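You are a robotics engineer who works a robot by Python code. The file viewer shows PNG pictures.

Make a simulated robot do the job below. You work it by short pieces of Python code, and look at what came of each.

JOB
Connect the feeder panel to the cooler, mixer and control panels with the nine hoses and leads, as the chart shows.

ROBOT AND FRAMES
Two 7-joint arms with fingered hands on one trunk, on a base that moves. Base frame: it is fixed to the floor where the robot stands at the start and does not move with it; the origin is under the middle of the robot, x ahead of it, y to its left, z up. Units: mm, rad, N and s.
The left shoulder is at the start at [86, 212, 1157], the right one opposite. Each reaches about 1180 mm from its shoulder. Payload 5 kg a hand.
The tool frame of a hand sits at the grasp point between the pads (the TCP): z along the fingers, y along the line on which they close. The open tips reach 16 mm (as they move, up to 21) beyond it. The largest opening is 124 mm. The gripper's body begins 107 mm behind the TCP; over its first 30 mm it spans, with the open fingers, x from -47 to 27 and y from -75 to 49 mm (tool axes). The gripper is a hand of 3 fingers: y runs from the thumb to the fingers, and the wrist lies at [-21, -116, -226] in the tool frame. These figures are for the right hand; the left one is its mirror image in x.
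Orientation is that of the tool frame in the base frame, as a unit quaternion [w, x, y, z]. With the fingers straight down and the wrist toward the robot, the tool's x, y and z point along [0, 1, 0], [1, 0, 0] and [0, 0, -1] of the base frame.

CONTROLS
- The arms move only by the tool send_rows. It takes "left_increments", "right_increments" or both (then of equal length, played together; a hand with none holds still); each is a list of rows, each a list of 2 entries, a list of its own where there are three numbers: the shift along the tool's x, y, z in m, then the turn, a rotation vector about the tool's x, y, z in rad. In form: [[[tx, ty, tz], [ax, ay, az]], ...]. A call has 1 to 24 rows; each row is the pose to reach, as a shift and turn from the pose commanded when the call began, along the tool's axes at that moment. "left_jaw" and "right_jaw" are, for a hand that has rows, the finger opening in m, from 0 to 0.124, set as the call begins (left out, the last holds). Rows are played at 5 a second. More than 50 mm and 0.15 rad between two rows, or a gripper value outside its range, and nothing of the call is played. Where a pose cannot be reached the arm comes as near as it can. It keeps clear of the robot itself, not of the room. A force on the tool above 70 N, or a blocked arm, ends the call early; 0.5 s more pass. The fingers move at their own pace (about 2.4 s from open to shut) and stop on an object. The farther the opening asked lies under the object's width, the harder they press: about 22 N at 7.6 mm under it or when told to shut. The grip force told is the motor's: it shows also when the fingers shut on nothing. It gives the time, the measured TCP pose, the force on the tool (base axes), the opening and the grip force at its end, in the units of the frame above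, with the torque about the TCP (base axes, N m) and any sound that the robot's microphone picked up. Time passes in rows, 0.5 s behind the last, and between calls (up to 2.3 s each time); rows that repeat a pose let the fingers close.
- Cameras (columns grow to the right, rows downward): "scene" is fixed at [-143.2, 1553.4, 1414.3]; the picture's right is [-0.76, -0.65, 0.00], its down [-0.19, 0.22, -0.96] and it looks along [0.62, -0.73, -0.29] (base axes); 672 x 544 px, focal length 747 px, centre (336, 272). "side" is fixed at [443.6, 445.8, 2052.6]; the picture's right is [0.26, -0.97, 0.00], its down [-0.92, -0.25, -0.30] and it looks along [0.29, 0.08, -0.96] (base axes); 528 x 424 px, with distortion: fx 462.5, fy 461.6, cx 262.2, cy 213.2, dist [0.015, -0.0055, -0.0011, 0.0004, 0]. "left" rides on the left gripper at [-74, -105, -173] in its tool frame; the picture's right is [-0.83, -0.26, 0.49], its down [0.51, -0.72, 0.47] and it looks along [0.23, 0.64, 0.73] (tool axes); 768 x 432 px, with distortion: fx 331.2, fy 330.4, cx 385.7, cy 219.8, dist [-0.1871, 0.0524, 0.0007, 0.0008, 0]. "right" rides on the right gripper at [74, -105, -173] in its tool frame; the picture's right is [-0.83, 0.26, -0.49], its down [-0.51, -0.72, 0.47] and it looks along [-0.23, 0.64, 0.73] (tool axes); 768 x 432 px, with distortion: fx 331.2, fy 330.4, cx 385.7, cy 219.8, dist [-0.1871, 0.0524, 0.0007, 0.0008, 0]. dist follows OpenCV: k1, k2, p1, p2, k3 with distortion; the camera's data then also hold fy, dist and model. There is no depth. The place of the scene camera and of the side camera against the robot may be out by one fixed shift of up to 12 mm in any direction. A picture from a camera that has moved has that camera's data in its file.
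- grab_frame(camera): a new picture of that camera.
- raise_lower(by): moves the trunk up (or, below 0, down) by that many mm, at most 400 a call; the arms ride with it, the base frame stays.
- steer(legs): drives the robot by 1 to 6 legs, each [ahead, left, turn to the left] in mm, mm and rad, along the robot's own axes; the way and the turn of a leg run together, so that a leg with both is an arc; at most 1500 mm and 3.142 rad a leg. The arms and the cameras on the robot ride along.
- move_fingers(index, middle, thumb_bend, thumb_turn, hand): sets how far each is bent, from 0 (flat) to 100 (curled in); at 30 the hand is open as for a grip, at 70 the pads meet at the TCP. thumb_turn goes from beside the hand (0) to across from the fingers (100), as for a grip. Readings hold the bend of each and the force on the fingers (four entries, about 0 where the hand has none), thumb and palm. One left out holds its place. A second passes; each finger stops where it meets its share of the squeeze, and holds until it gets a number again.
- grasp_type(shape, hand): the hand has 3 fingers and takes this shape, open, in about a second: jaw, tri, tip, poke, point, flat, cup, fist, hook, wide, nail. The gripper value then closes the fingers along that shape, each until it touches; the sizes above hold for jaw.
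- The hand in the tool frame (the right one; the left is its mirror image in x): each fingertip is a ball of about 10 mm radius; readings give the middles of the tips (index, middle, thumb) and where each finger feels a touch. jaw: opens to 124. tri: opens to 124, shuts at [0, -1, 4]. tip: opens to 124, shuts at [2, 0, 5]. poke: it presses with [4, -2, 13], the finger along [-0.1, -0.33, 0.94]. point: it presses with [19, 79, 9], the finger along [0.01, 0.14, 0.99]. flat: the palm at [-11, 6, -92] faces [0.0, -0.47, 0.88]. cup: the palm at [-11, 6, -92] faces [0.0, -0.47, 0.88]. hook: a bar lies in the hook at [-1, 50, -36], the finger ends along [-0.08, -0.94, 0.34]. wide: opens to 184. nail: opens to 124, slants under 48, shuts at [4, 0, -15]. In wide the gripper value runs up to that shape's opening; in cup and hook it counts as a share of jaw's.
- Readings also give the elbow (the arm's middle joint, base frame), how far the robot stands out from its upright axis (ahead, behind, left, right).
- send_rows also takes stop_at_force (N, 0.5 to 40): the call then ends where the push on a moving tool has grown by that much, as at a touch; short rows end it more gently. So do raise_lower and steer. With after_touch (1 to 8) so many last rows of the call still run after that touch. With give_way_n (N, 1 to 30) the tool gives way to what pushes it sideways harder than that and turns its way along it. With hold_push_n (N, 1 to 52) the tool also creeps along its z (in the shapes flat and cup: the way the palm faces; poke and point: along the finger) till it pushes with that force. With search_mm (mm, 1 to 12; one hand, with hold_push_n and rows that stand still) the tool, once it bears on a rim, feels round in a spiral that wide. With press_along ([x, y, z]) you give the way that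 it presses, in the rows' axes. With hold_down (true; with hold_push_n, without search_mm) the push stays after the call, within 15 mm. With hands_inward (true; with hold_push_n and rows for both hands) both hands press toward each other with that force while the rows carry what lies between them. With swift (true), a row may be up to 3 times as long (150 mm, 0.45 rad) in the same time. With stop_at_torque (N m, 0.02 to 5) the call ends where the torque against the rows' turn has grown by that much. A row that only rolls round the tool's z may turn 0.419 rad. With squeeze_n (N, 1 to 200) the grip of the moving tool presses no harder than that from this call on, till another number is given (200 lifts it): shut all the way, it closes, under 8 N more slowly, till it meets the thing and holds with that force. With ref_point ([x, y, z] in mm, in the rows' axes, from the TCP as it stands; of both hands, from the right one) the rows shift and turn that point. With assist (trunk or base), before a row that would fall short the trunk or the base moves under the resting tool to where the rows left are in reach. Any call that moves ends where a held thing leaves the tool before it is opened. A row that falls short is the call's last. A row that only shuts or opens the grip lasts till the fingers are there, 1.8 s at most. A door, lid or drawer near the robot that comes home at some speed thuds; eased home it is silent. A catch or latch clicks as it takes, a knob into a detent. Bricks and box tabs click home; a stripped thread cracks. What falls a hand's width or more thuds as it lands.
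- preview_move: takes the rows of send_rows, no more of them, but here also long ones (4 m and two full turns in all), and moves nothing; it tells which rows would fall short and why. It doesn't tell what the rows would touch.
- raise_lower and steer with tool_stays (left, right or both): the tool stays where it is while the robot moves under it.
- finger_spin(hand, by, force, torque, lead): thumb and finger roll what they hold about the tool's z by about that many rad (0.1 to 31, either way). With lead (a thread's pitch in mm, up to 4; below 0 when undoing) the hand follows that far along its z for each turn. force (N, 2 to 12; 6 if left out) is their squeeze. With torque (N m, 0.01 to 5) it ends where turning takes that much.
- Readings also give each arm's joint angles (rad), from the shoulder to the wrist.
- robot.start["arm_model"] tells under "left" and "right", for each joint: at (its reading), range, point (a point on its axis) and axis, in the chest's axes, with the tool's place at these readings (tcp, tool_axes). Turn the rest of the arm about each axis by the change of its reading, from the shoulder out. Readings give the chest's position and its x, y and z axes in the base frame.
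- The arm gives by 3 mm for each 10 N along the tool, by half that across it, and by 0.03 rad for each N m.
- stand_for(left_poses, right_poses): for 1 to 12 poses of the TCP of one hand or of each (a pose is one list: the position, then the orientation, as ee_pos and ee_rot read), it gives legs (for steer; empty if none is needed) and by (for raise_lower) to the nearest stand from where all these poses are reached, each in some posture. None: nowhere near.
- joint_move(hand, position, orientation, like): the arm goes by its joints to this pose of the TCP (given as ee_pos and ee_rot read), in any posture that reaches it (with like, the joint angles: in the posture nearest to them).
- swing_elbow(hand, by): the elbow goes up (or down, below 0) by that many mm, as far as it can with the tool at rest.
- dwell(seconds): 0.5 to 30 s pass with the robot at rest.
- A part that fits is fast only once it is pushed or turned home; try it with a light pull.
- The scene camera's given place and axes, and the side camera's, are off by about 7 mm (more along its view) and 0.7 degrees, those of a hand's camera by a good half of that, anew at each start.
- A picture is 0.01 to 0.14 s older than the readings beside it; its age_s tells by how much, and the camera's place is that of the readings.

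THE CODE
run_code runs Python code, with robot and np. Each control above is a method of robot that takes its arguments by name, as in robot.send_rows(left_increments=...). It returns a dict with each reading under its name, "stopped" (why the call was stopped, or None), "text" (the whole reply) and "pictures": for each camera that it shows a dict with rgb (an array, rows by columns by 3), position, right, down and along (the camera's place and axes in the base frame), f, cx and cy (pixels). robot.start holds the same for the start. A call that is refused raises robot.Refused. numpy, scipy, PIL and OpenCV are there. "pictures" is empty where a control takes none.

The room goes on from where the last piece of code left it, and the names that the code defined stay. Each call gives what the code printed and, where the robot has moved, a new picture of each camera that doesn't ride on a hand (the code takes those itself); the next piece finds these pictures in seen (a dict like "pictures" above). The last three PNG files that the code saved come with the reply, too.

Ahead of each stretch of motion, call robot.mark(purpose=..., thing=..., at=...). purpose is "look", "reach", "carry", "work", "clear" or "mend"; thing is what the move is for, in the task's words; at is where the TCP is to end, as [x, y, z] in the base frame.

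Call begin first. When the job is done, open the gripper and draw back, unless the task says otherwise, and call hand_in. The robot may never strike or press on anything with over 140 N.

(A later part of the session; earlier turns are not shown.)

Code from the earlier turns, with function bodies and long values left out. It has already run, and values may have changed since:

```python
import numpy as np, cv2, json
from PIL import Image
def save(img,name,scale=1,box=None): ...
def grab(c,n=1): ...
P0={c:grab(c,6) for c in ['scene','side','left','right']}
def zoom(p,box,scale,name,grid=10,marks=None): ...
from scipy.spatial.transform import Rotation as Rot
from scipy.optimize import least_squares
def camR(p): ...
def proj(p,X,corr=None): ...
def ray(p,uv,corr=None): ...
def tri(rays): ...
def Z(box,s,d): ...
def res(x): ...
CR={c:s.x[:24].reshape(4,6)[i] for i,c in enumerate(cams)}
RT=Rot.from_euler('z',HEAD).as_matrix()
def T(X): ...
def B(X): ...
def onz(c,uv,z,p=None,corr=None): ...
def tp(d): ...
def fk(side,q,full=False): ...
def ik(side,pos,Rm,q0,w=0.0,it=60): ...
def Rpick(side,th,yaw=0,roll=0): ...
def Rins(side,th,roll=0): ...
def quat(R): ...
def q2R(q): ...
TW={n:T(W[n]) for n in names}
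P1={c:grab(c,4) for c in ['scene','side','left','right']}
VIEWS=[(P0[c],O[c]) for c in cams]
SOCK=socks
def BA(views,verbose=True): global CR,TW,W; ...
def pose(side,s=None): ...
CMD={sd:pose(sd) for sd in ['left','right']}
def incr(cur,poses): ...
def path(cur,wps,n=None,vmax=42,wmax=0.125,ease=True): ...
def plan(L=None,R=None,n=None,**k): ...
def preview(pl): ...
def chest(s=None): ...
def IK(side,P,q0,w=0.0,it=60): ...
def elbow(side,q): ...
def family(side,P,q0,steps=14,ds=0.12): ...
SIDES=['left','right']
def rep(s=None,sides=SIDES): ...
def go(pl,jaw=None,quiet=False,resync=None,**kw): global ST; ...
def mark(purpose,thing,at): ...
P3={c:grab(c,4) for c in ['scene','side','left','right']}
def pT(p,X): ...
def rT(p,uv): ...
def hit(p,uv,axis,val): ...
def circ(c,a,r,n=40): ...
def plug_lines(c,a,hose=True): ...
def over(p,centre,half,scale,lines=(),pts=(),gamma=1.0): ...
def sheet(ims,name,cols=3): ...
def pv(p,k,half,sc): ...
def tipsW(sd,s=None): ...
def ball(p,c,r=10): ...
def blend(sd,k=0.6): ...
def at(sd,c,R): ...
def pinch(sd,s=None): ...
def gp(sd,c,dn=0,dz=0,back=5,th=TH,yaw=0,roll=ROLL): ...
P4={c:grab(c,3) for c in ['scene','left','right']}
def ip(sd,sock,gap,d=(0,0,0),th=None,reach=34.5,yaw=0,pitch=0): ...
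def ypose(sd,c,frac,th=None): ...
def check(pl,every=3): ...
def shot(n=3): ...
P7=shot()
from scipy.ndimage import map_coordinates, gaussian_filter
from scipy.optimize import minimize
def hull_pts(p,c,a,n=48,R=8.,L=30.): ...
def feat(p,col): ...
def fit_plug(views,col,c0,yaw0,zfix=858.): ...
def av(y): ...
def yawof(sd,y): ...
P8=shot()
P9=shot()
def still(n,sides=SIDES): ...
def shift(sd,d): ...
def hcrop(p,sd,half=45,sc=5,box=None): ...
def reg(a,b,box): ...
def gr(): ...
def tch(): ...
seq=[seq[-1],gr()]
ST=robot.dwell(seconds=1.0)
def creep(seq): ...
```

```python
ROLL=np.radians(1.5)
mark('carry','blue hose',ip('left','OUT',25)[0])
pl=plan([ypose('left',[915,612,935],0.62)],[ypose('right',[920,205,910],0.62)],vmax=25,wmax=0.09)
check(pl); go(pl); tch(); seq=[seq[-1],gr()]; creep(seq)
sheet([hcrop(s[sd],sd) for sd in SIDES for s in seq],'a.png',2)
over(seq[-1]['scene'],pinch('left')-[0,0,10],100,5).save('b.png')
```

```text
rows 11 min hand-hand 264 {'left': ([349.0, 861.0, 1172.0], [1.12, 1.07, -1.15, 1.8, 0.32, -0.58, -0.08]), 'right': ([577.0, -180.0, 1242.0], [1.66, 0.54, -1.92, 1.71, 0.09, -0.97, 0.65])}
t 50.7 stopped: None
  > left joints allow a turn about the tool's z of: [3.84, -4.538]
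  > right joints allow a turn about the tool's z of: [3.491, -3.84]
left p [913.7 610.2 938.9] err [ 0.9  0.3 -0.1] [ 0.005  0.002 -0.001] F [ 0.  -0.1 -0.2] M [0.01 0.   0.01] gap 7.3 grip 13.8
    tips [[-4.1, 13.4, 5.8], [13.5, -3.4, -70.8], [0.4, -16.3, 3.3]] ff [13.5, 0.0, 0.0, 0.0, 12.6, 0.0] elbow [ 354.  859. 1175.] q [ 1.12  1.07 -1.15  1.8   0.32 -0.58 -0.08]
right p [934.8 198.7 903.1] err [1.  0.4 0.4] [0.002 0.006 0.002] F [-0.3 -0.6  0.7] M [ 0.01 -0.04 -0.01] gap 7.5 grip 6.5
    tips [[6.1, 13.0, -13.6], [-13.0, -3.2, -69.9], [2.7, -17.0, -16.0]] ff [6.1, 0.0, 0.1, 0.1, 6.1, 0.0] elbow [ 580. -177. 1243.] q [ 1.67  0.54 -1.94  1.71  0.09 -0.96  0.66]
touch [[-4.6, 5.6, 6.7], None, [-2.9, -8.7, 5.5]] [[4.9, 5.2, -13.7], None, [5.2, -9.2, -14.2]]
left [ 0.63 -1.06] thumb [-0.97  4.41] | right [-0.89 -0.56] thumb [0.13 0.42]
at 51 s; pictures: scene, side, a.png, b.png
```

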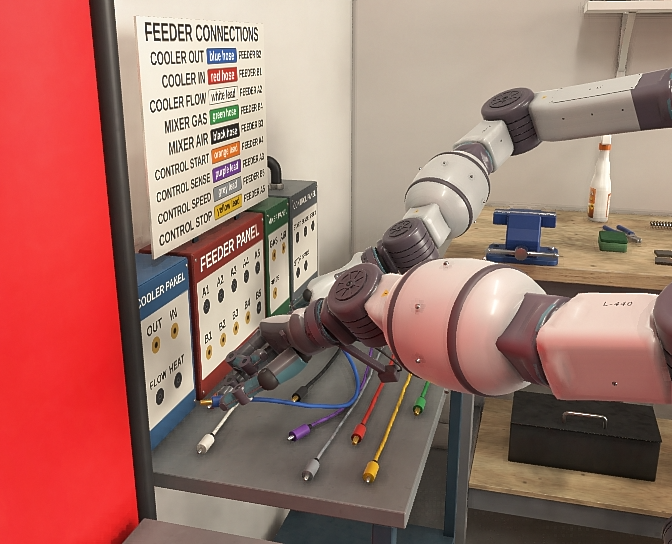

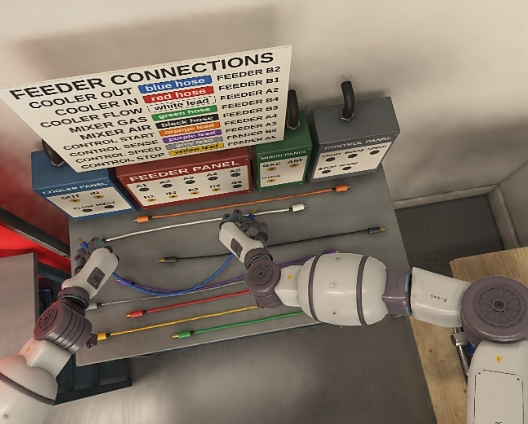

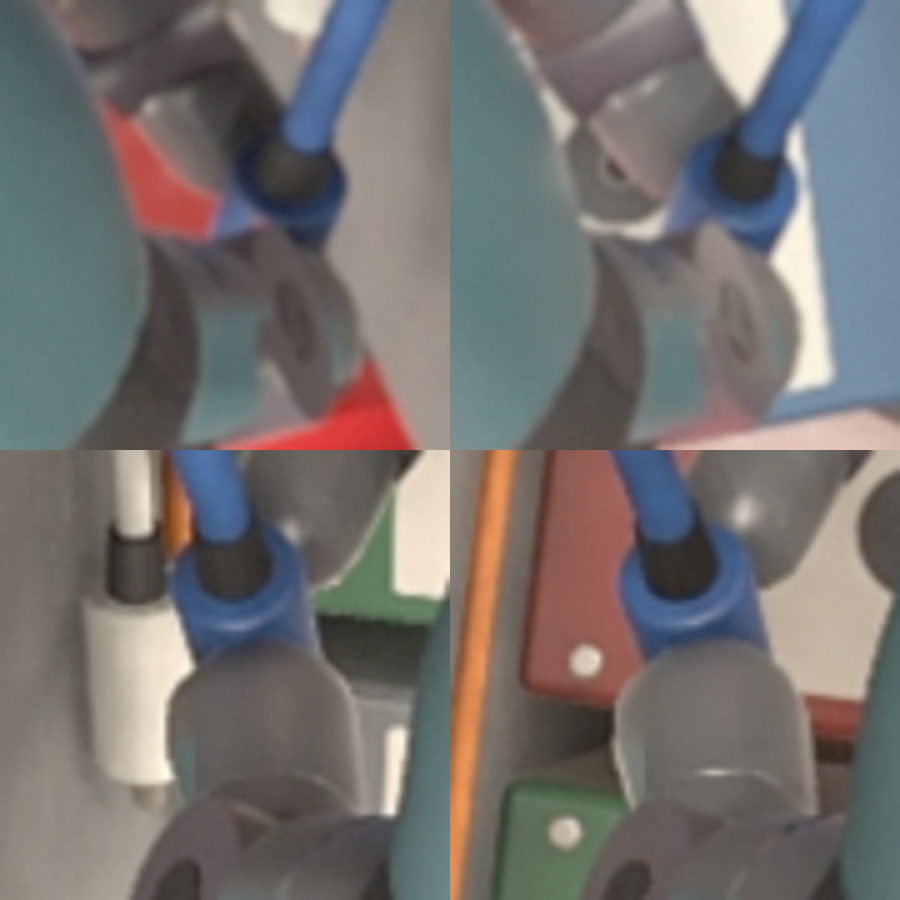

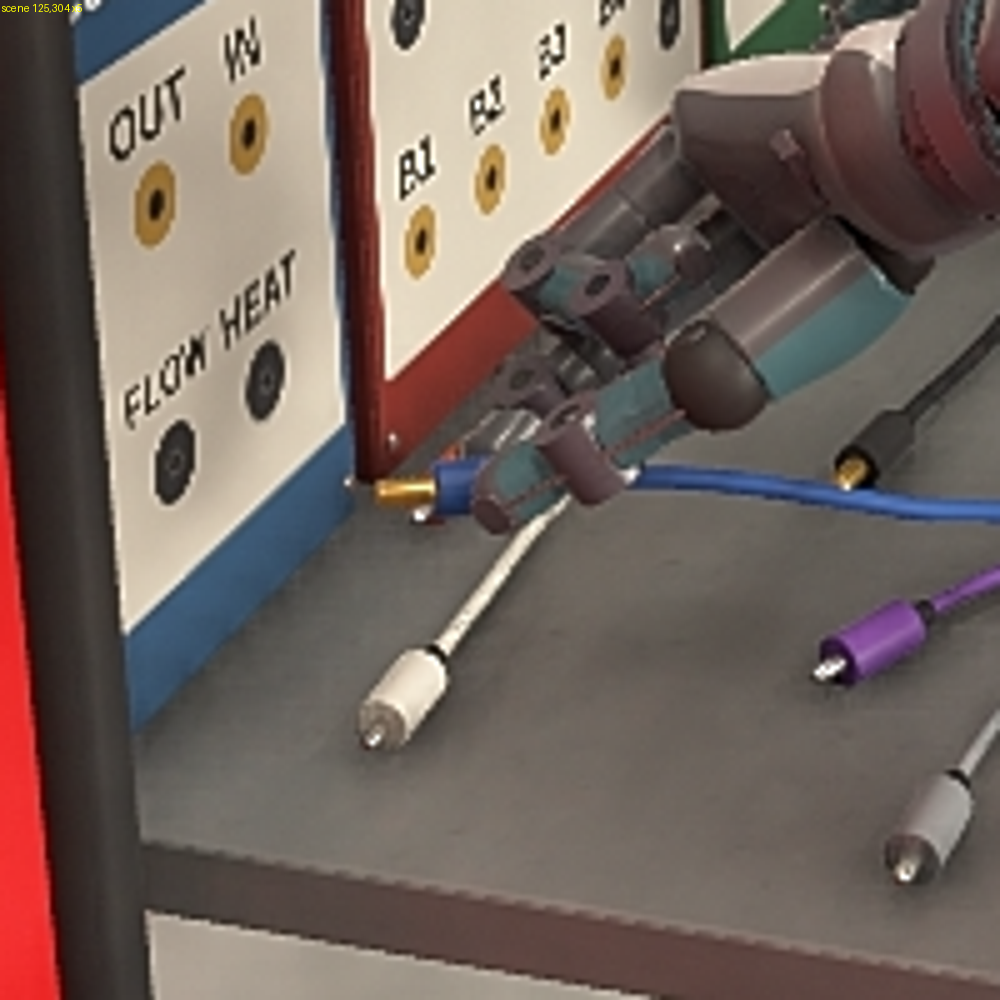

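```python
pl=plan([ypose('left',[940,610,985],0.8),ip('left','OUT',25,reach=36)],[ypose('right',[945,300,950],0.8),ip('right','B2',25,reach=36)],vmax=25,wmax=0.09)
check(pl); go(pl); tch(); P10=shot(); S10=ST; seq=[seq[-1],P10]; creep(seq)
sheet([hcrop(s[sd],sd) for sd in SIDES for s in seq]+[over(P10['scene'],pinch('left'),45,5),over(P10['scene'],pinch('right'),45,5)],'a.png',2)
save(P10['left']['rgb'],'b.png',2); save(P10['right']['rgb'],'c.png',2)
```

```text
rows 12 min hand-hand 186 {'left': ([380.0, 868.0, 1247.0], [1.47, 1.1, -1.41, 1.52, 2.2, -0.46, -2.02]), 'right': ([619.0, -78.0, 1264.0], [1.73, 0.31, -1.98, 1.43, 0.14, -0.35, 0.45])}
t 53.8 stopped: None
  > left joints allow a turn about the tool's z of: [3.491, -6.283]
  > right joints allow a turn about the tool's z of: [3.84, -0.524]
left p [ 958.8  608.8 1004.6] err [ 3.7  0.  -0.7] [-0.006  0.001 -0.005] F [ 0.5 -0.1  0.7] M [ 0.02 -0.06  0.  ] gap 8.3 grip 14.1
    tips [[-4.1, 13.4, 5.8], [13.5, -3.4, -70.8], [-0.8, -16.0, 2.3]] ff [13.6, 0.0, 0.0, 0.0, 12.7, 0.1] elbow [ 378.  868. 1241.] q [ 1.44  1.09 -1.37  1.51  2.19 -0.48 -2.03]
right p [971. 391. 912.] err [-1.5  1.  -2.1] [ 0.002 -0.001  0.001] F [ 0.1 -0.5  0.2] M [ 0.02 -0.03  0.02] gap 7.4 grip 6.0
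    tips [[6.1, 13.0, -13.6], [-13.5, -3.5, -71.5], [2.7, -17.0, -16.0]] ff [6.2, 0.0, 0.0, 0.1, 5.8, 0.0] elbow [ 619.  -77. 1259.] q [ 1.72  0.31 -1.97  1.42  0.14 -0.35  0.43]
touch [[-2.9, 6.7, 5.5], None, [-2.9, -9.4, 4.2]] [[4.9, 5.0, -12.8], None, [4.8, -9.4, -13.7]]
left [ 1.62 -1.87] thumb [-0.49 -1.79] | right [-0.34 -0.11] thumb [ 3.11 -0.3 ]
at 54 s; pictures: scene, side, a.png, b.png, c.png
```

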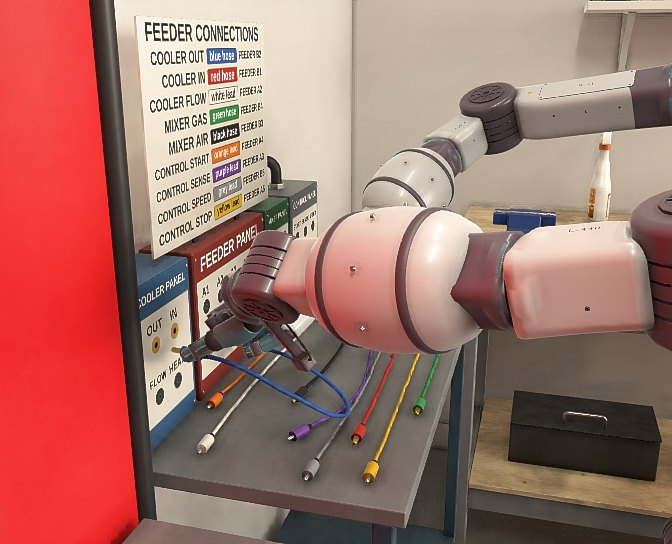

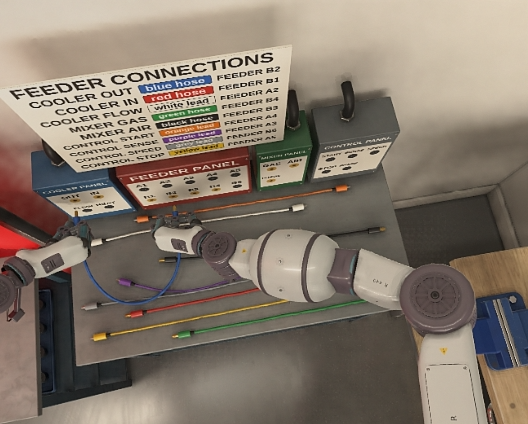

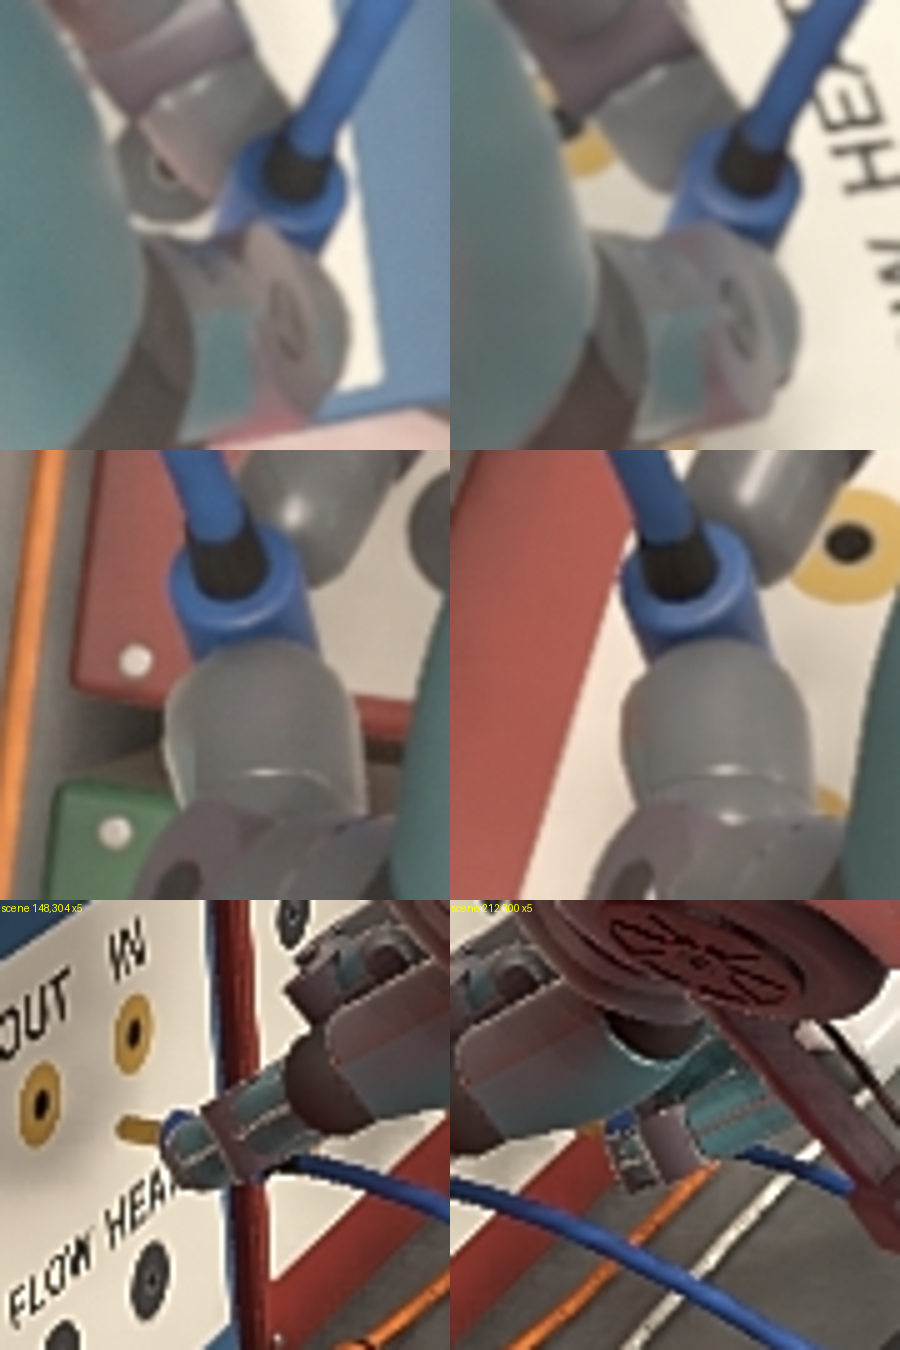

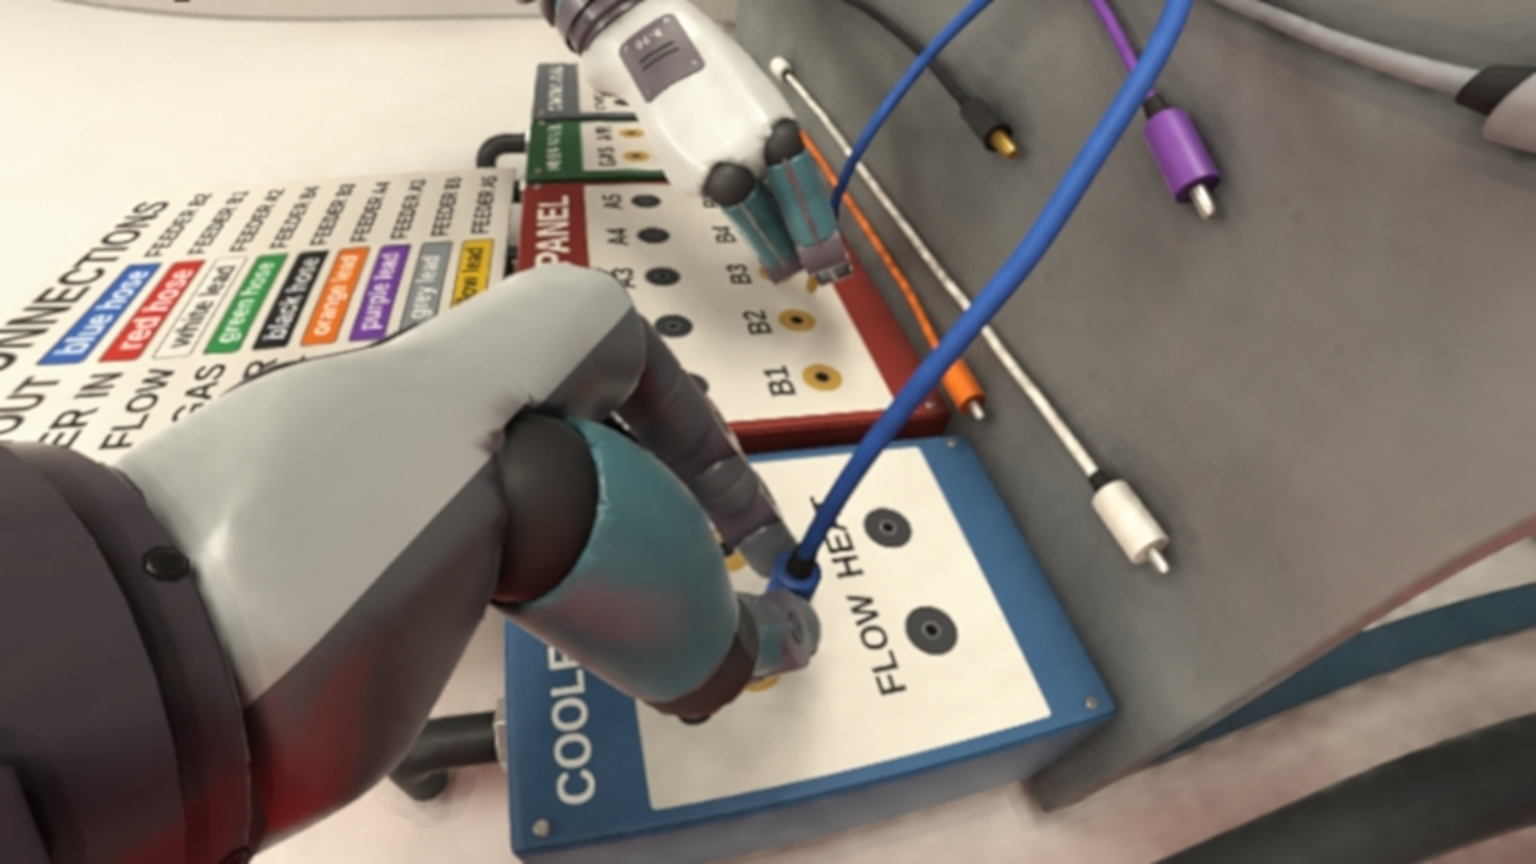

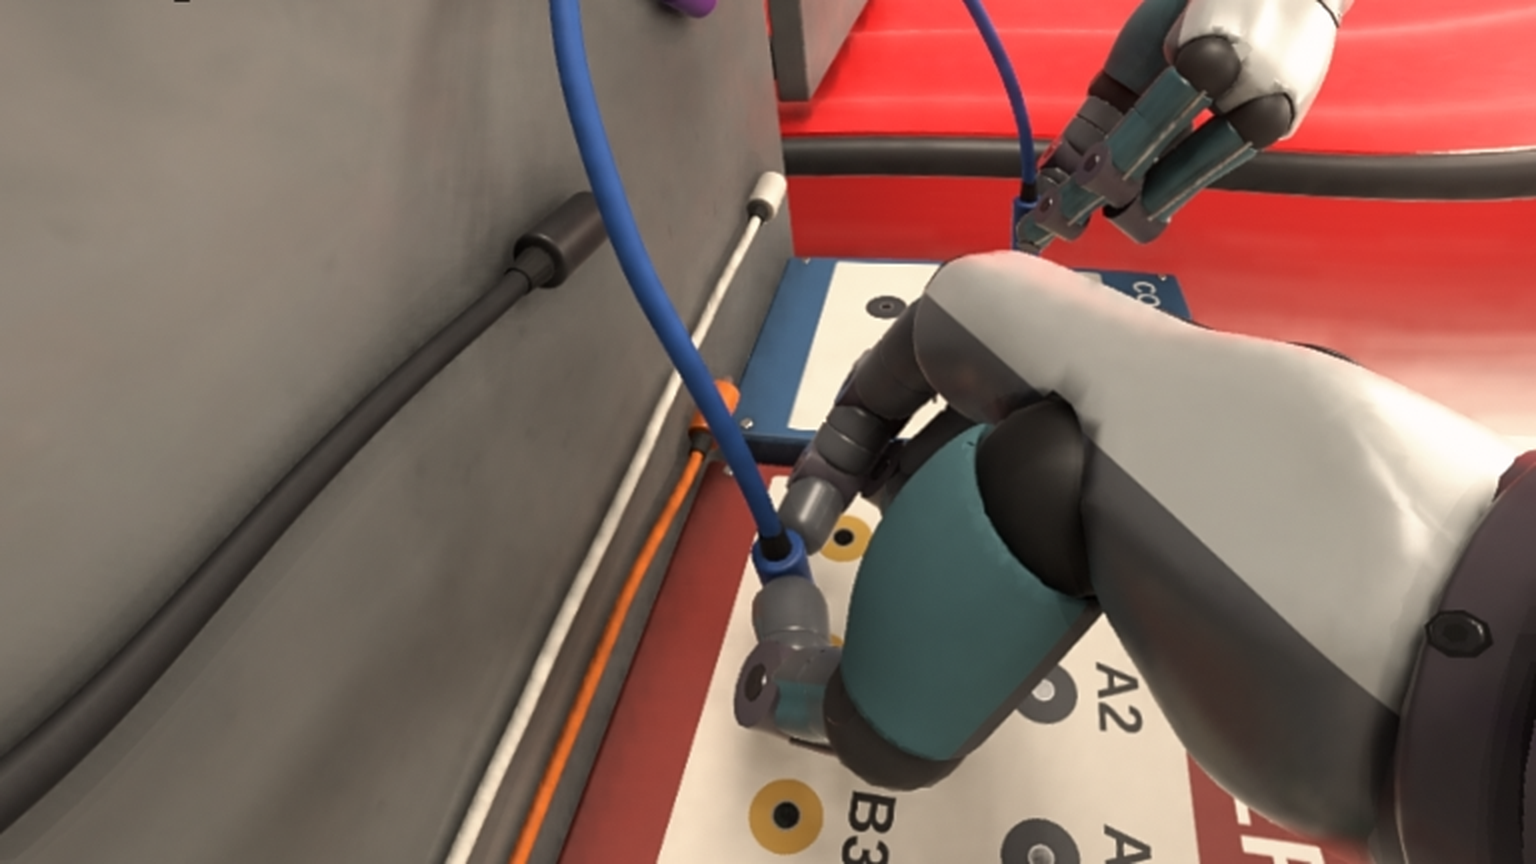

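```python
def find_sock(p,k,corr=None):
    corr=CR[p['name']] if corr is None else corr
    C=T(p['position']); 
    if (B(TW[k])-p['position'])@p['along']<60: return None
    Xc=(B(TW[k])-p['position'])@camR(p)
    if np.hypot(Xc[0],Xc[1])/Xc[2]>1.6: return None
    q=proj(p,B(circ(TW[k],[1,0,0],12.,36)[:-1]),corr); c=proj(p,B(TW[k]),corr); H,Wd=p['rgb'].shape[:2]
    if q.min()<5 or q[:,0].max()>Wd-6 or q[:,1].max()>H-6: return None
    tg=np.roll(q,-1,0)-np.roll(q,1,0); nr=np.stack([tg[:,1],-tg[:,0]],1); nr/=np.linalg.norm(nr,axis=1)[:,None]
    if ((q-c)*nr).sum()<0: nr=-nr
    if '_b' not in p: p['_b']=gaussian_filter(p['rgb'][...,2].astype(np.float32),0.6)
    f=p['_b']; rmin=np.linalg.norm(q-c,axis=1).min(); dd=min(1.3,rmin*0.35)
    def e(d,dd): 
        o=map_coordinates(f,(q+d+nr*dd).T[::-1],order=1); i=map_coordinates(f,(q+d-nr*dd).T[::-1],order=1); return o-i,o
    g=np.array([(a,b) for a in np.arange(-5,5.1,1) for b in np.arange(-5,5.1,1)]); d=g[np.argmax([e(x,dd*1.5)[0].mean() for x in g])]
    d=minimize(lambda x:-e(x,dd)[0].mean(),d,method='Nelder-Mead',options=dict(initial_simplex=np.vstack([d,d+0.5*np.eye(2)]),xatol=0.02,fatol=1e-3)).x
    v,o=e(d,dd*1.4)
    if np.median(v)<0.25*np.median(o) or np.sort(v)[1]<0.45*np.median(v) or np.median(o)<60: return None
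    return c+d
def sock_obs(p):
    ob={}
    for k in SOCK:
        u=find_sock(p,k)
        if u is not None: ob[k]=u
    return ob
def localize(p,verbose=True):
    ob=sock_obs(p); p['ob']=ob; c0=CR[p['name']]; p['corr']=c0.copy()
    if ob:
        X=B(np.array([TW[k] for k in ob])); U=np.array(list(ob.values())); sp,sr=(1.0,0.003) if p['name'] in SIDES else (0.5,0.001)
        s=least_squares(lambda v:np.r_[((proj(p,X,c0+v)-U)/0.25).ravel(),v[:3]/sp,v[3:]/sr],np.zeros(6),x_scale=[1,1,1,.003,.003,.003],loss='soft_l1')
        p['corr']=c0+s.x
        if verbose: print(p['name'],list(ob),'shift',(RT.T@camR(p)@s.x[:3]).round(1),s.x[3:].round(4),'res',np.abs(proj(p,X,p['corr'])-U).max().round(2))
    return p
def pT(p,X): return proj(p,B(X),p.get('corr',CR[p['name']]))
def rT(p,uv):
    C,v=ray(p,uv,p.get('corr',CR[p['name']])); return T(C),T(v)
V2=[]
for PP in (P0,P1,P3,P4,P7,P8,P9,P10):
    for c in PP:
        if c in SIDES or PP is P0:
            ob=sock_obs(PP[c])
            for pp,o in VIEWS:
                if pp is PP[c]: ob={**o,**ob}
            print(c,len(ob),end='; ')
            if len(ob)>=2: V2.append((PP[c],ob))
BA(V2)
```

```text
scene 42; side 42; left 22; right 19; left 25; right 23; left 9; right 9; left 3; right 1; left 9; right 6; left 1; right 3; left 1; right 3; left 9; right 0; rms 0.4681808709160751 head 0.42413565233859585
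{'scene': array([-2.479,  6.073, -6.676, -0.004,  0.007,  0.002]), 'side': array([-6.343, -3.738, -3.505, -0.005,  0.002,  0.009]), 'left': array([-3.014, -2.262, -4.496,  0.003,  0.008,  0.001]), 'right': array([-0.049, -1.26 ,  2.048,  0.005,  0.007,  0.006])}
[[-0.014  0.034 -0.038 -0.     0.     0.   ]
 [-0.036 -0.021 -0.02  -0.     0.     0.   ]
 [ 0.352  0.272 -0.106 -0.001  0.002  0.   ]
 [ 0.438  0.003  0.044  0.001  0.001 -0.001]
 [ 0.222  0.084  0.364  0.001 -0.001  0.001]
 [-0.183 -0.002  0.104 -0.    -0.     0.   ]
 [-0.847 -0.442  0.194  0.001 -0.001  0.   ]
 [ 0.296 -0.851 -0.504  0.001  0.001 -0.001]
 [-1.113  0.179 -0.123 -0.    -0.001 -0.001]
 [ 0.976 -0.058 -0.79   0.001  0.002  0.   ]
 [-0.109  0.362 -0.031 -0.001 -0.     0.002]
 [-0.326 -0.176  0.482  0.001 -0.001 -0.   ]
 [-0.12   0.592  0.023 -0.001 -0.     0.   ]
 [ 0.236 -0.166  0.202 -0.     0.    -0.001]]
{'OUT': (1018.9, 608.8, 1001.8), 'IN': (1018.6, 552.8, 1001.8), 'FLOW': (1018.9, 608.8, 921.9), 'HEAT': (1018.6, 552.9, 921.9), 'A1': (1018.0, 443.2, 1001.9), 'A2': (1017.7, 387.2, 1001.8), 'A3': (1017.5, 331.2, 1001.8), 'A4': (1017.1, 275.4, 1001.8), 'A5': (1016.9, 219.4, 1001.8), 'B1': (1018.0, 443.2, 921.9), 'B2': (1017.7, 387.2, 921.9), 'B3': (1017.4, 331.2, 921.9), 'B4': (1017.2, 275.2, 921.8), 'B5': (1016.9, 219.3, 921.8), 'GAS': (1016.4, 129.3, 1001.8), 'AIR': (1016.1, 73.2, 1001.8), 'PURGE': (1016.4, 129.2, 921.8), 'START': (1015.7, -17.7, 1001.8), 'SENSE': (1015.4, -73.7, 1001.8), 'SPEED': (1015.2, -129.7, 1001.8), 'STOP': (1015.7, -17.8, 921.8), 'SPARE': (1015.4, -73.6, 921.9), 'orangeL': (992.0, 484.9, 858.6), 'whiteL': (956.3, 618.2, 858.8), 'blueL': (922.8, 520.6, 858.3), 'blackL': (882.6, 424.9, 858.3), 'purpleL': (831.3, 548.3, 858.3), 'greyL': (783.4, 637.6, 858.7), 'redL': (744.5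, 525.0, 858.6), 'yellowL': (704.4, 621.2, 858.9), 'greenL': (672.5, 413.3, 858.5), 'orangeR': (983.7, -61.8, 858.7), 'whiteR': (959.1, 71.6, 859.0), 'blueR': (933.2, -26.1, 858.7), 'blackR': (852.0, -120.3, 858.4), 'purpleR': (810.1, 2.3, 858.6), 'greyR': (779.5, 90.8, 859.5), 'redR': (756.3, -21.4, 858.6), 'yellowR': (710.7, 75.1, 859.0), 'greenR': (675.4, -134.1, 858.7), 'TFR': (640.9, -190.2, 848.2), 'TFL': (645.8, 686.9, 849.4)}
at 54 s; pictures: none, as the robot has not moved
```

```python
for c in P10: localize(P10[c])
def inhand(sd,s):
    p,R=pose(sd,s); t=np.array(s[sd+'_fingertips']); m=(t[0]+t[2])/2
    return p+R@m
est={sd:(inhand(sd,S10)+[5,0,-2],np.array([1.,0,0])) for sd in SIDES}
for sd,k in (('left','OUT'),('right','B2')): print(sd,est[sd][0],TW[k])
def plug_lines(c,a,hose=True):
    a=np.array(a,float)/np.linalg.norm(a); pl_=16.3 if hose else 12.5; rp=4 if hose else 3
    return [circ(c+a*15,a,8),circ(c-a*15,a,8),circ(c-a*25,a,4.2 if hose else 3.4),circ(c+a*(15+pl_-rp*0.6),a,rp),np.array([c-a*25,c+a*(15+pl_)])]
def views_sheet(P,est,name,hose=True,sides=SIDES):
    ims=[]
    for sd in sides:
        c,a=est[sd]; oth='right' if sd=='left' else 'left'; L=plug_lines(c,a,hose)
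        ims+=[over(P[sd],c,32,6,L,gamma=0.75),over(P[oth],c+a*10,32,6,L,gamma=0.75),over(P['scene'],c+a*10,24,8,L,gamma=0.8),over(P['side'],c+a*10,16,12,L,gamma=0.8)]
    sheet(ims,name,4)
views_sheet(P10,est,'a.png')
```

```text
scene ['OUT', 'IN', 'FLOW', 'HEAT', 'A1', 'SENSE', 'SPEED'] shift [ 0.   0.1 -0.1] [-0.  0.  0.] res 0.22
side ['OUT', 'IN', 'FLOW', 'HEAT', 'A1', 'A2', 'A3', 'A4', 'A5', 'B1', 'B2', 'B3', 'B4', 'B5', 'GAS', 'AIR', 'PURGE', 'START', 'SENSE', 'SPEED', 'STOP', 'SPARE'] shift [-0. -0.  0.] [-0. -0.  0.] res 0.25
left ['FLOW', 'HEAT', 'A3', 'A4', 'A5', 'B1', 'B2', 'GAS', 'AIR'] shift [ 0.  -0.2 -0.3] [-0.     0.    -0.001] res 0.14
left [965.532 609.919 998.135] [1018.871  608.846 1001.829]
right [961.664 388.868 915.571] [1017.736  387.18   921.859]
at 54 s; pictures: a.png
```

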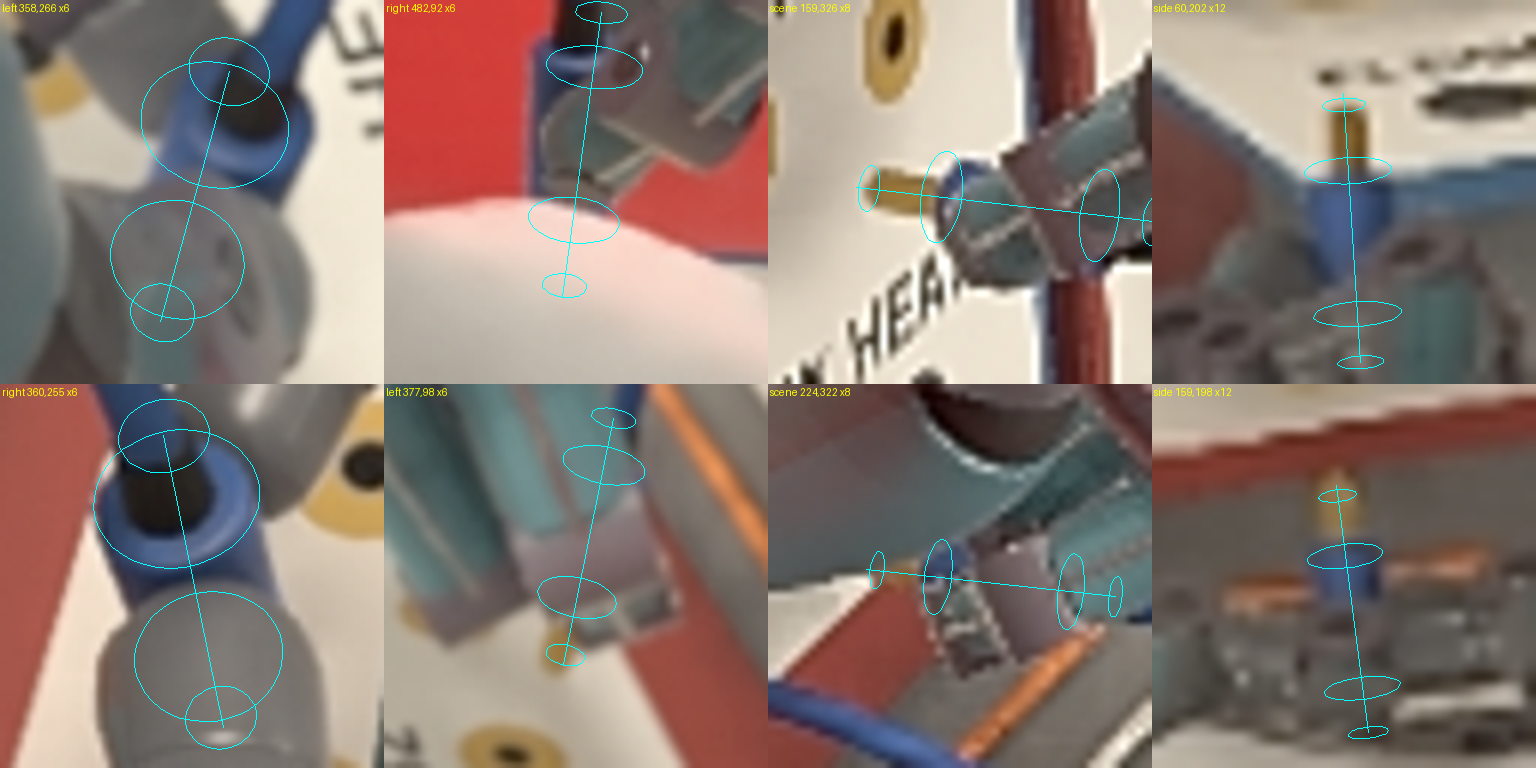

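```python
TILES=[]
def views_sheet(P,est,name,hose=True,sides=SIDES,draw=True):
    global TILES
    ims=[];TILES=[]
    for sd in sides:
        c,a=est[sd]; oth='right' if sd=='left' else 'left'; L=plug_lines(c,a,hose) if draw else []
        for p,cen,half,sc in ((P[sd],c,32,6),(P[oth],c+a*10,32,6),(P['scene'],c+a*10,24,8),(P['side'],c+a*10,16,12)):
            uv=pT(p,cen); TILES.append((p,int(round(uv[0]))-half,int(round(uv[1]))-half,sc)); ims.append(over(p,cen,half,sc,L,gamma=0.75))
    sheet(ims,name,4)
def untile(X,Y):
    i=int(X//384)+4*int(Y//384); p,x0,y0,sc=TILES[i]; return p,np.array([x0+(X%384)/sc-0.5,y0+(Y%384)/sc-0.5])
def fit_inhand(sd,picks,est0,hose=True,verbose=True):
    """picks: (kind,X,Y) in sheet px; kind tip/front/rear/sr"""
    off={'tip':15+(16.3 if hose else 12.5),'front':15,'rear':-15,'sr':-25,'mid':0}; c0,a0=est0
    def ax(x): 
        v=a0+np.array([0,x[3],x[4]]); return v/np.linalg.norm(v)
    obs=[(k,)+untile(X,Y) for k,X,Y in picks]
    def res(x):
        r=[]
        for k,p,uv in obs:
            s={'scene':0.35,'side':0.25}.get(p['name'],0.9 if p['name']==sd else 0.5)
            r+=list((pT(p,c0+x[:3]+ax(x)*off[k])-uv)/s)
        return np.r_[r,x[:3]/[3,1.5,2],x[3]/0.06,x[4]/0.1]
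    s=least_squares(res,np.zeros(5),x_scale=[1,1,1,.03,.03]); c=c0+s.x[:3]; a=ax(s.x)
    if verbose: print(sd,'c',c.round(1),'yaw,pitch',np.degrees([a[1],a[2]]).round(1),'tip',(c+a*off['tip']).round(1),'res',s.fun[:-5].round(1))
    return c,a
views_sheet(P10,est,'a.png')
est={'left':fit_inhand('left',[('rear',250,118),('sr',272,82),('rear',577,52),('tip',865,186),('front',955,203),('tip',1346,102),('front',1350,185)],est['left']),
     'right':fit_inhand('right',[('rear',172,510),('sr',160,455),('tip',553,675),('tip',1337,468),('front',1345,542),('front',945,572)],est['right'])}
views_sheet(P10,est,'a.png')
```

```text
left c [963.6 610.9 996.2] yaw,pitch [-2.8  4. ] tip [994.8 609.4 998.4] res [-0.2  1.  -0.  -1.4  0.1 -0.2  1.3  0.  -1.2  0.2  0.   0.3 -0.2 -1.1]
right c [963.4 388.1 916. ] yaw,pitch [0.1 2.6] tip [994.7 388.1 917.4] res [ 0.5  0.7 -0.5 -0.4 -0.2 -1.8 -0.   2.3  0.6  1.6 -4.7 -0.8]
at 54 s; pictures: a.png
```

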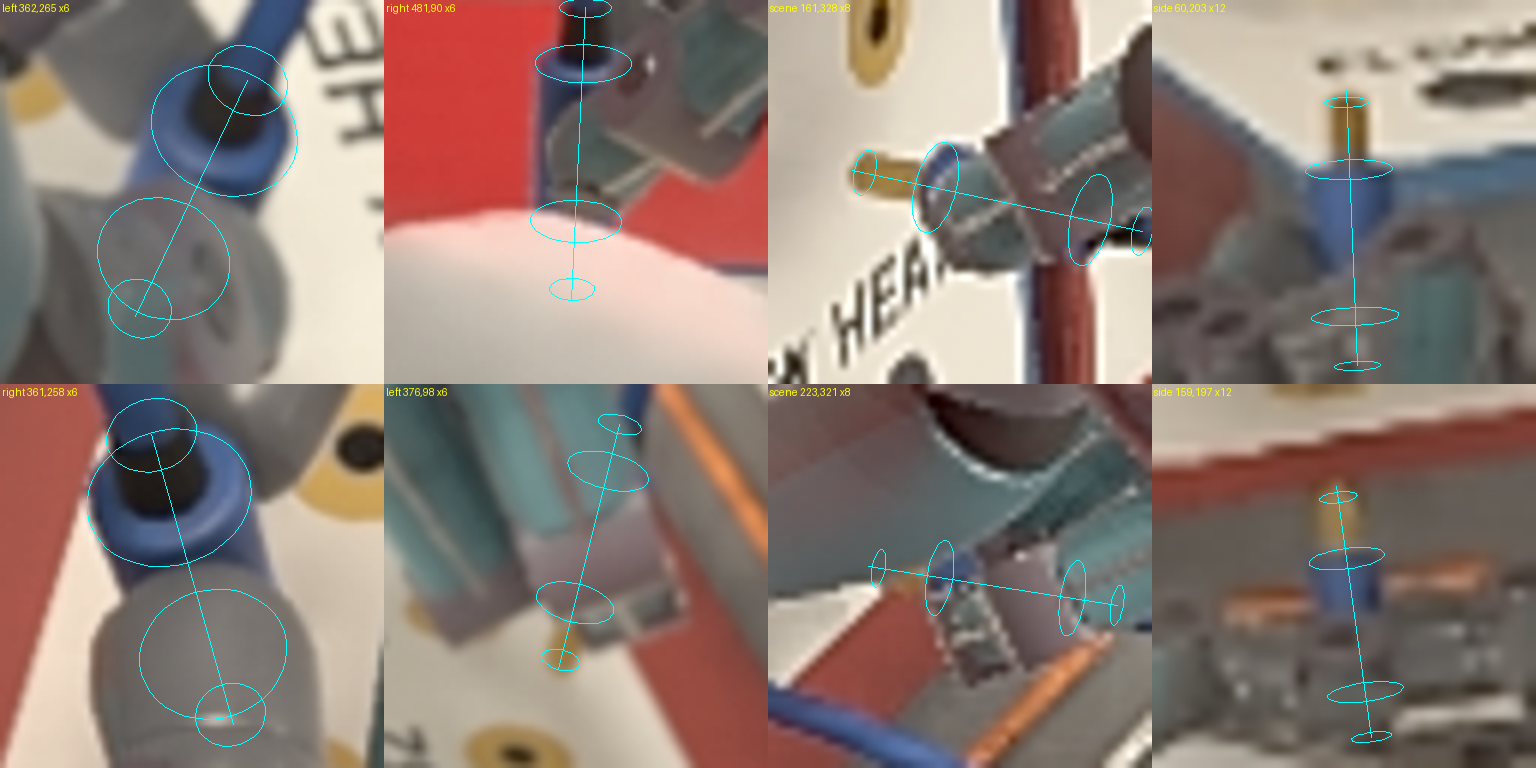

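```python
NRM=np.array([np.cos(-0.005),np.sin(-0.005),0])
def align(sd,c,a,sock,gap,hose=True,k=1.0,d=(0,0,0)):
    tip=c+a*(15+(16.3 if hose else 12.5)); w=np.cross(a,NRM)*k; dR=Rot.from_rotvec(w).as_matrix()
    p,R=pose(sd); pn=TW[sock]-NRM*gap+np.array(d,float)+dR@(p-tip)
    return (CMD[sd][0]+pn-p,dR@CMD[sd][1])
TIP={sd:pose(sd)[1].T@(est[sd][0]+est[sd][1]*31.3-pose(sd)[0]) for sd in SIDES}
def tipnow(sd): p,R=pose(sd); return p+R@TIP[sd]
mark('work','blue hose',TW['OUT']-[20,0,0])
go(plan([align('left',*est['left'],'OUT',3)],[align('right',*est['right'],'B2',3)],n=4)); tch()
print(tipnow('left')-TW['OUT'],tipnow('right')-TW['B2'])
P11=shot(2); S11=ST
for c in P11: localize(P11[c])
AX={sd:pose(sd,S10)[1].T@est[sd][1] for sd in SIDES}
def estnow(sd,hose=True):
    a=pose(sd)[1]@AX[sd]; return tipnow(sd)-a*(15+(16.3 if hose else 12.5)),a
views_sheet(P11,{sd:estnow(sd) for sd in SIDES},'a.png')
```

```text
t 55.1 stopped: None
  > left joints allow a turn about the tool's z of: [3.316, -6.283]
  > right joints allow a turn about the tool's z of: [3.84, -0.349]
left p [ 978.3  607.1 1012.5] err [1.5 0.5 1.2] [ 0.     0.003 -0.003] F [-0.1  0.4  0.3] M [ 0.03 -0.03 -0.01] gap 8.2 grip 13.1
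    tips [[-4.0, 12.1, 4.9], [13.5, -3.4, -70.8], [-2.6, -16.7, 4.6]] ff [13.1, 0.1, 0.0, 0.0, 12.1, 0.0] elbow [ 406.  855. 1260.] q [ 1.55  1.05 -1.47  1.45  2.13 -0.5  -1.87]
right p [992.5 391.4 918.3] err [ 0.1  2.2 -1.2] [-0.004 -0.001  0.003] F [-0.3  0.  -0.7] M [ 0.02 -0.01  0.01] gap 7.4 grip 6.2
    tips [[6.1, 13.0, -13.6], [-13.5, -3.5, -71.5], [2.7, -17.0, -16.0]] ff [6.1, 0.0, 0.0, 0.0, 5.9, 0.0] elbow [ 627.  -61. 1283.] q [ 1.78  0.27 -2.04  1.36  0.26 -0.28  0.43]
touch [[-4.3, 6.2, 6.1], None, [-5.1, -8.8, 5.6]] [[5.9, 5.0, -12.3], None, [5.7, -9.0, -13.9]]
[-5.221  0.572  1.878] [-1.364  1.253  0.829]
scene ['FLOW', 'HEAT'] shift [-0. -0. -0.] [-0.  0. -0.] res 0.02
side ['IN', 'HEAT', 'A1', 'A2', 'A3', 'A4', 'A5', 'B1', 'B3', 'B4', 'B5', 'GAS', 'AIR', 'PURGE', 'START', 'SENSE', 'SPEED', 'STOP', 'SPARE'] shift [-0. -0.  0.] [-0. -0.  0.] res 0.25
left ['FLOW', 'HEAT', 'A1', 'A2', 'A3', 'A4', 'A5', 'B1'] shift [-0.4  0.9 -0. ] [-0.001  0.001 -0.001] res 0.17
right ['FLOW', 'B3'] shift [-0.2  0.8 -0.4] [0.001 0.001 0.004] res 0.07
at 55 s; pictures: scene, side, a.png
```

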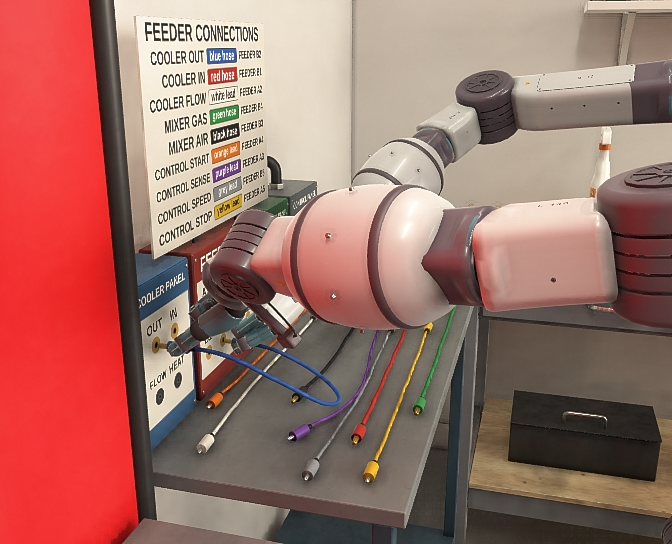

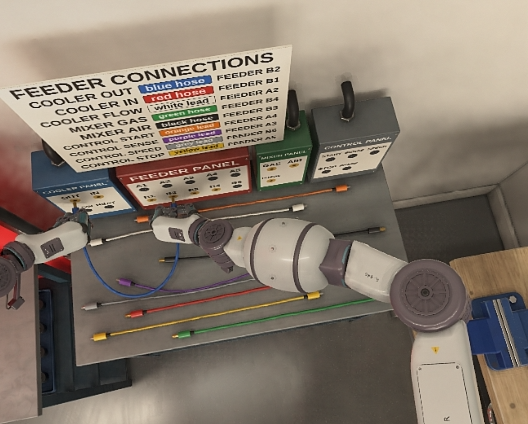

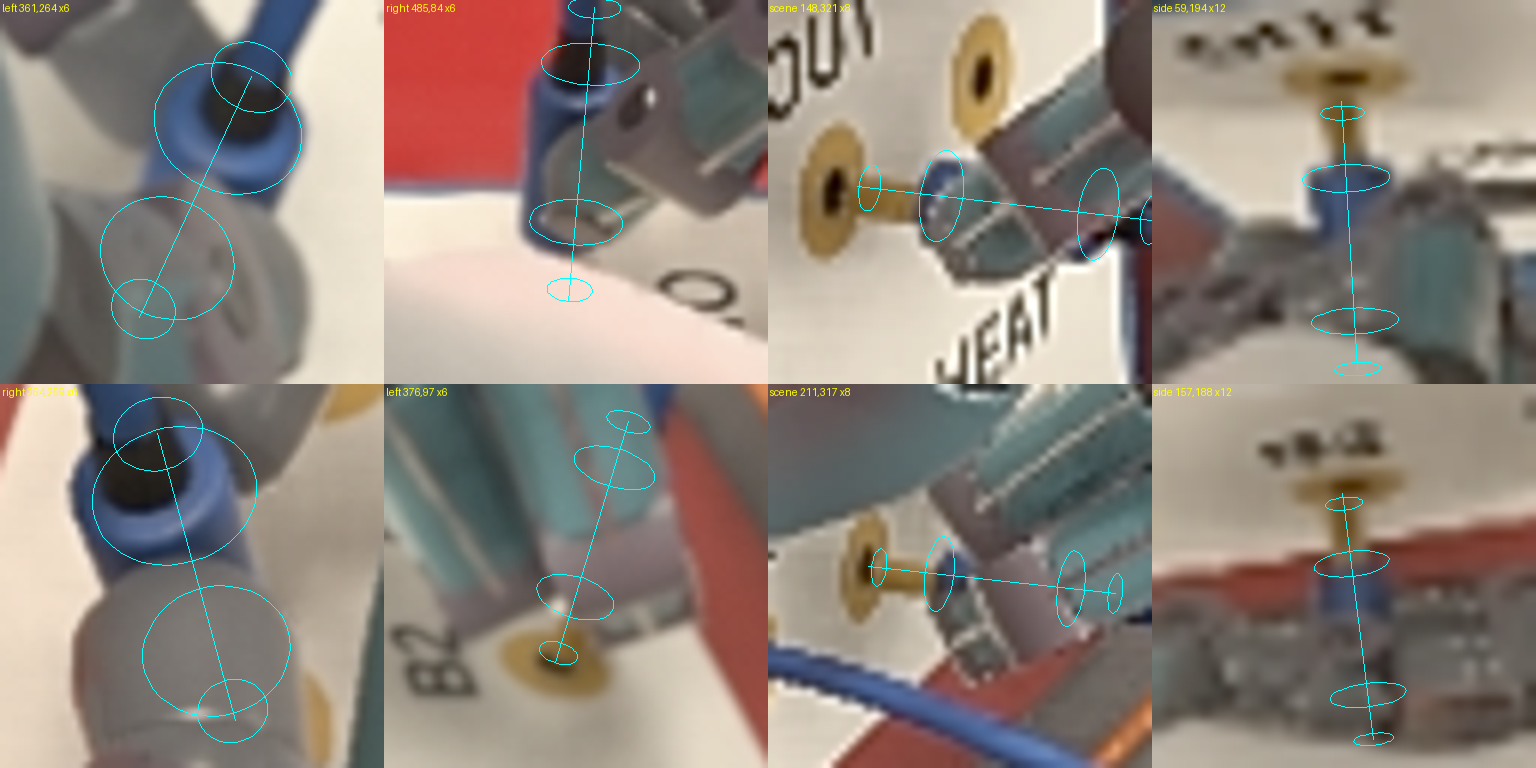

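```python
def feed(sd,dist,F,n=None,d=(0,0,0),**kw):
    global ST
    c0=CMD[sd]; p0=pose(sd)[0]; n=n or max(1,int(np.ceil(abs(dist)/3.0)))
    pl={sd:[(c0[0]+NRM*dist*(i+1)/n+np.array(d,float),c0[1]) for i in range(n)]}
    r=go(pl,stop_at_force=F,resync=False,**kw)
    if r['stopped']:
        s=(pose(sd)[0]-p0)@NRM; CMD[sd]=(c0[0]+NRM*s+np.array(d,float),c0[1])
    print('moved',(pose(sd)[0]-p0).round(1),'touch',ST.get(sd+'_touch'))
    return r
feed('left',20,5,d=(0,-0.5,0))
P12=shot(2); S12=ST
for c in P12: localize(P12[c],False)
views_sheet(P12,{sd:estnow(sd) for sd in SIDES},'a.png',draw=False)
```

```text
t 56.8 stopped: stopped in row 6 (left hand): the force on the tool changed by as much as was asked; the commanded pose now lies on the row's line, as far along as the tool got
  > left joints allow a turn about the tool's z of: [3.316, -6.283]
  > stopped in row 6 (left hand): the force on the tool changed by as much as was asked; the commanded pose now lies on the row's line, as far along as the tool got
left p [ 990.6  605.8 1011.5] err [-6.2 -0.2  0.2] [-0.     0.001 -0.003] F [2.3 1.7 0.1] M [ 0.03 -0.03  0.03] gap 6.8 grip 13.5
    tips [[-4.0, 12.1, 4.9], [13.5, -3.4, -70.8], [-1.6, -14.9, 3.7]] ff [10.4, 0.0, 0.1, 0.0, 11.0, 0.0] elbow [ 416.  850. 1255.] q [ 1.54  1.03 -1.45  1.42  2.13 -0.52 -1.88]
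moved [12.3 -1.3 -1. ] touch [[-5.3, 5.0, 6.5], None, [-4.6, -8.2, 7.1]]
at 57 s; pictures: scene, side, a.png
```

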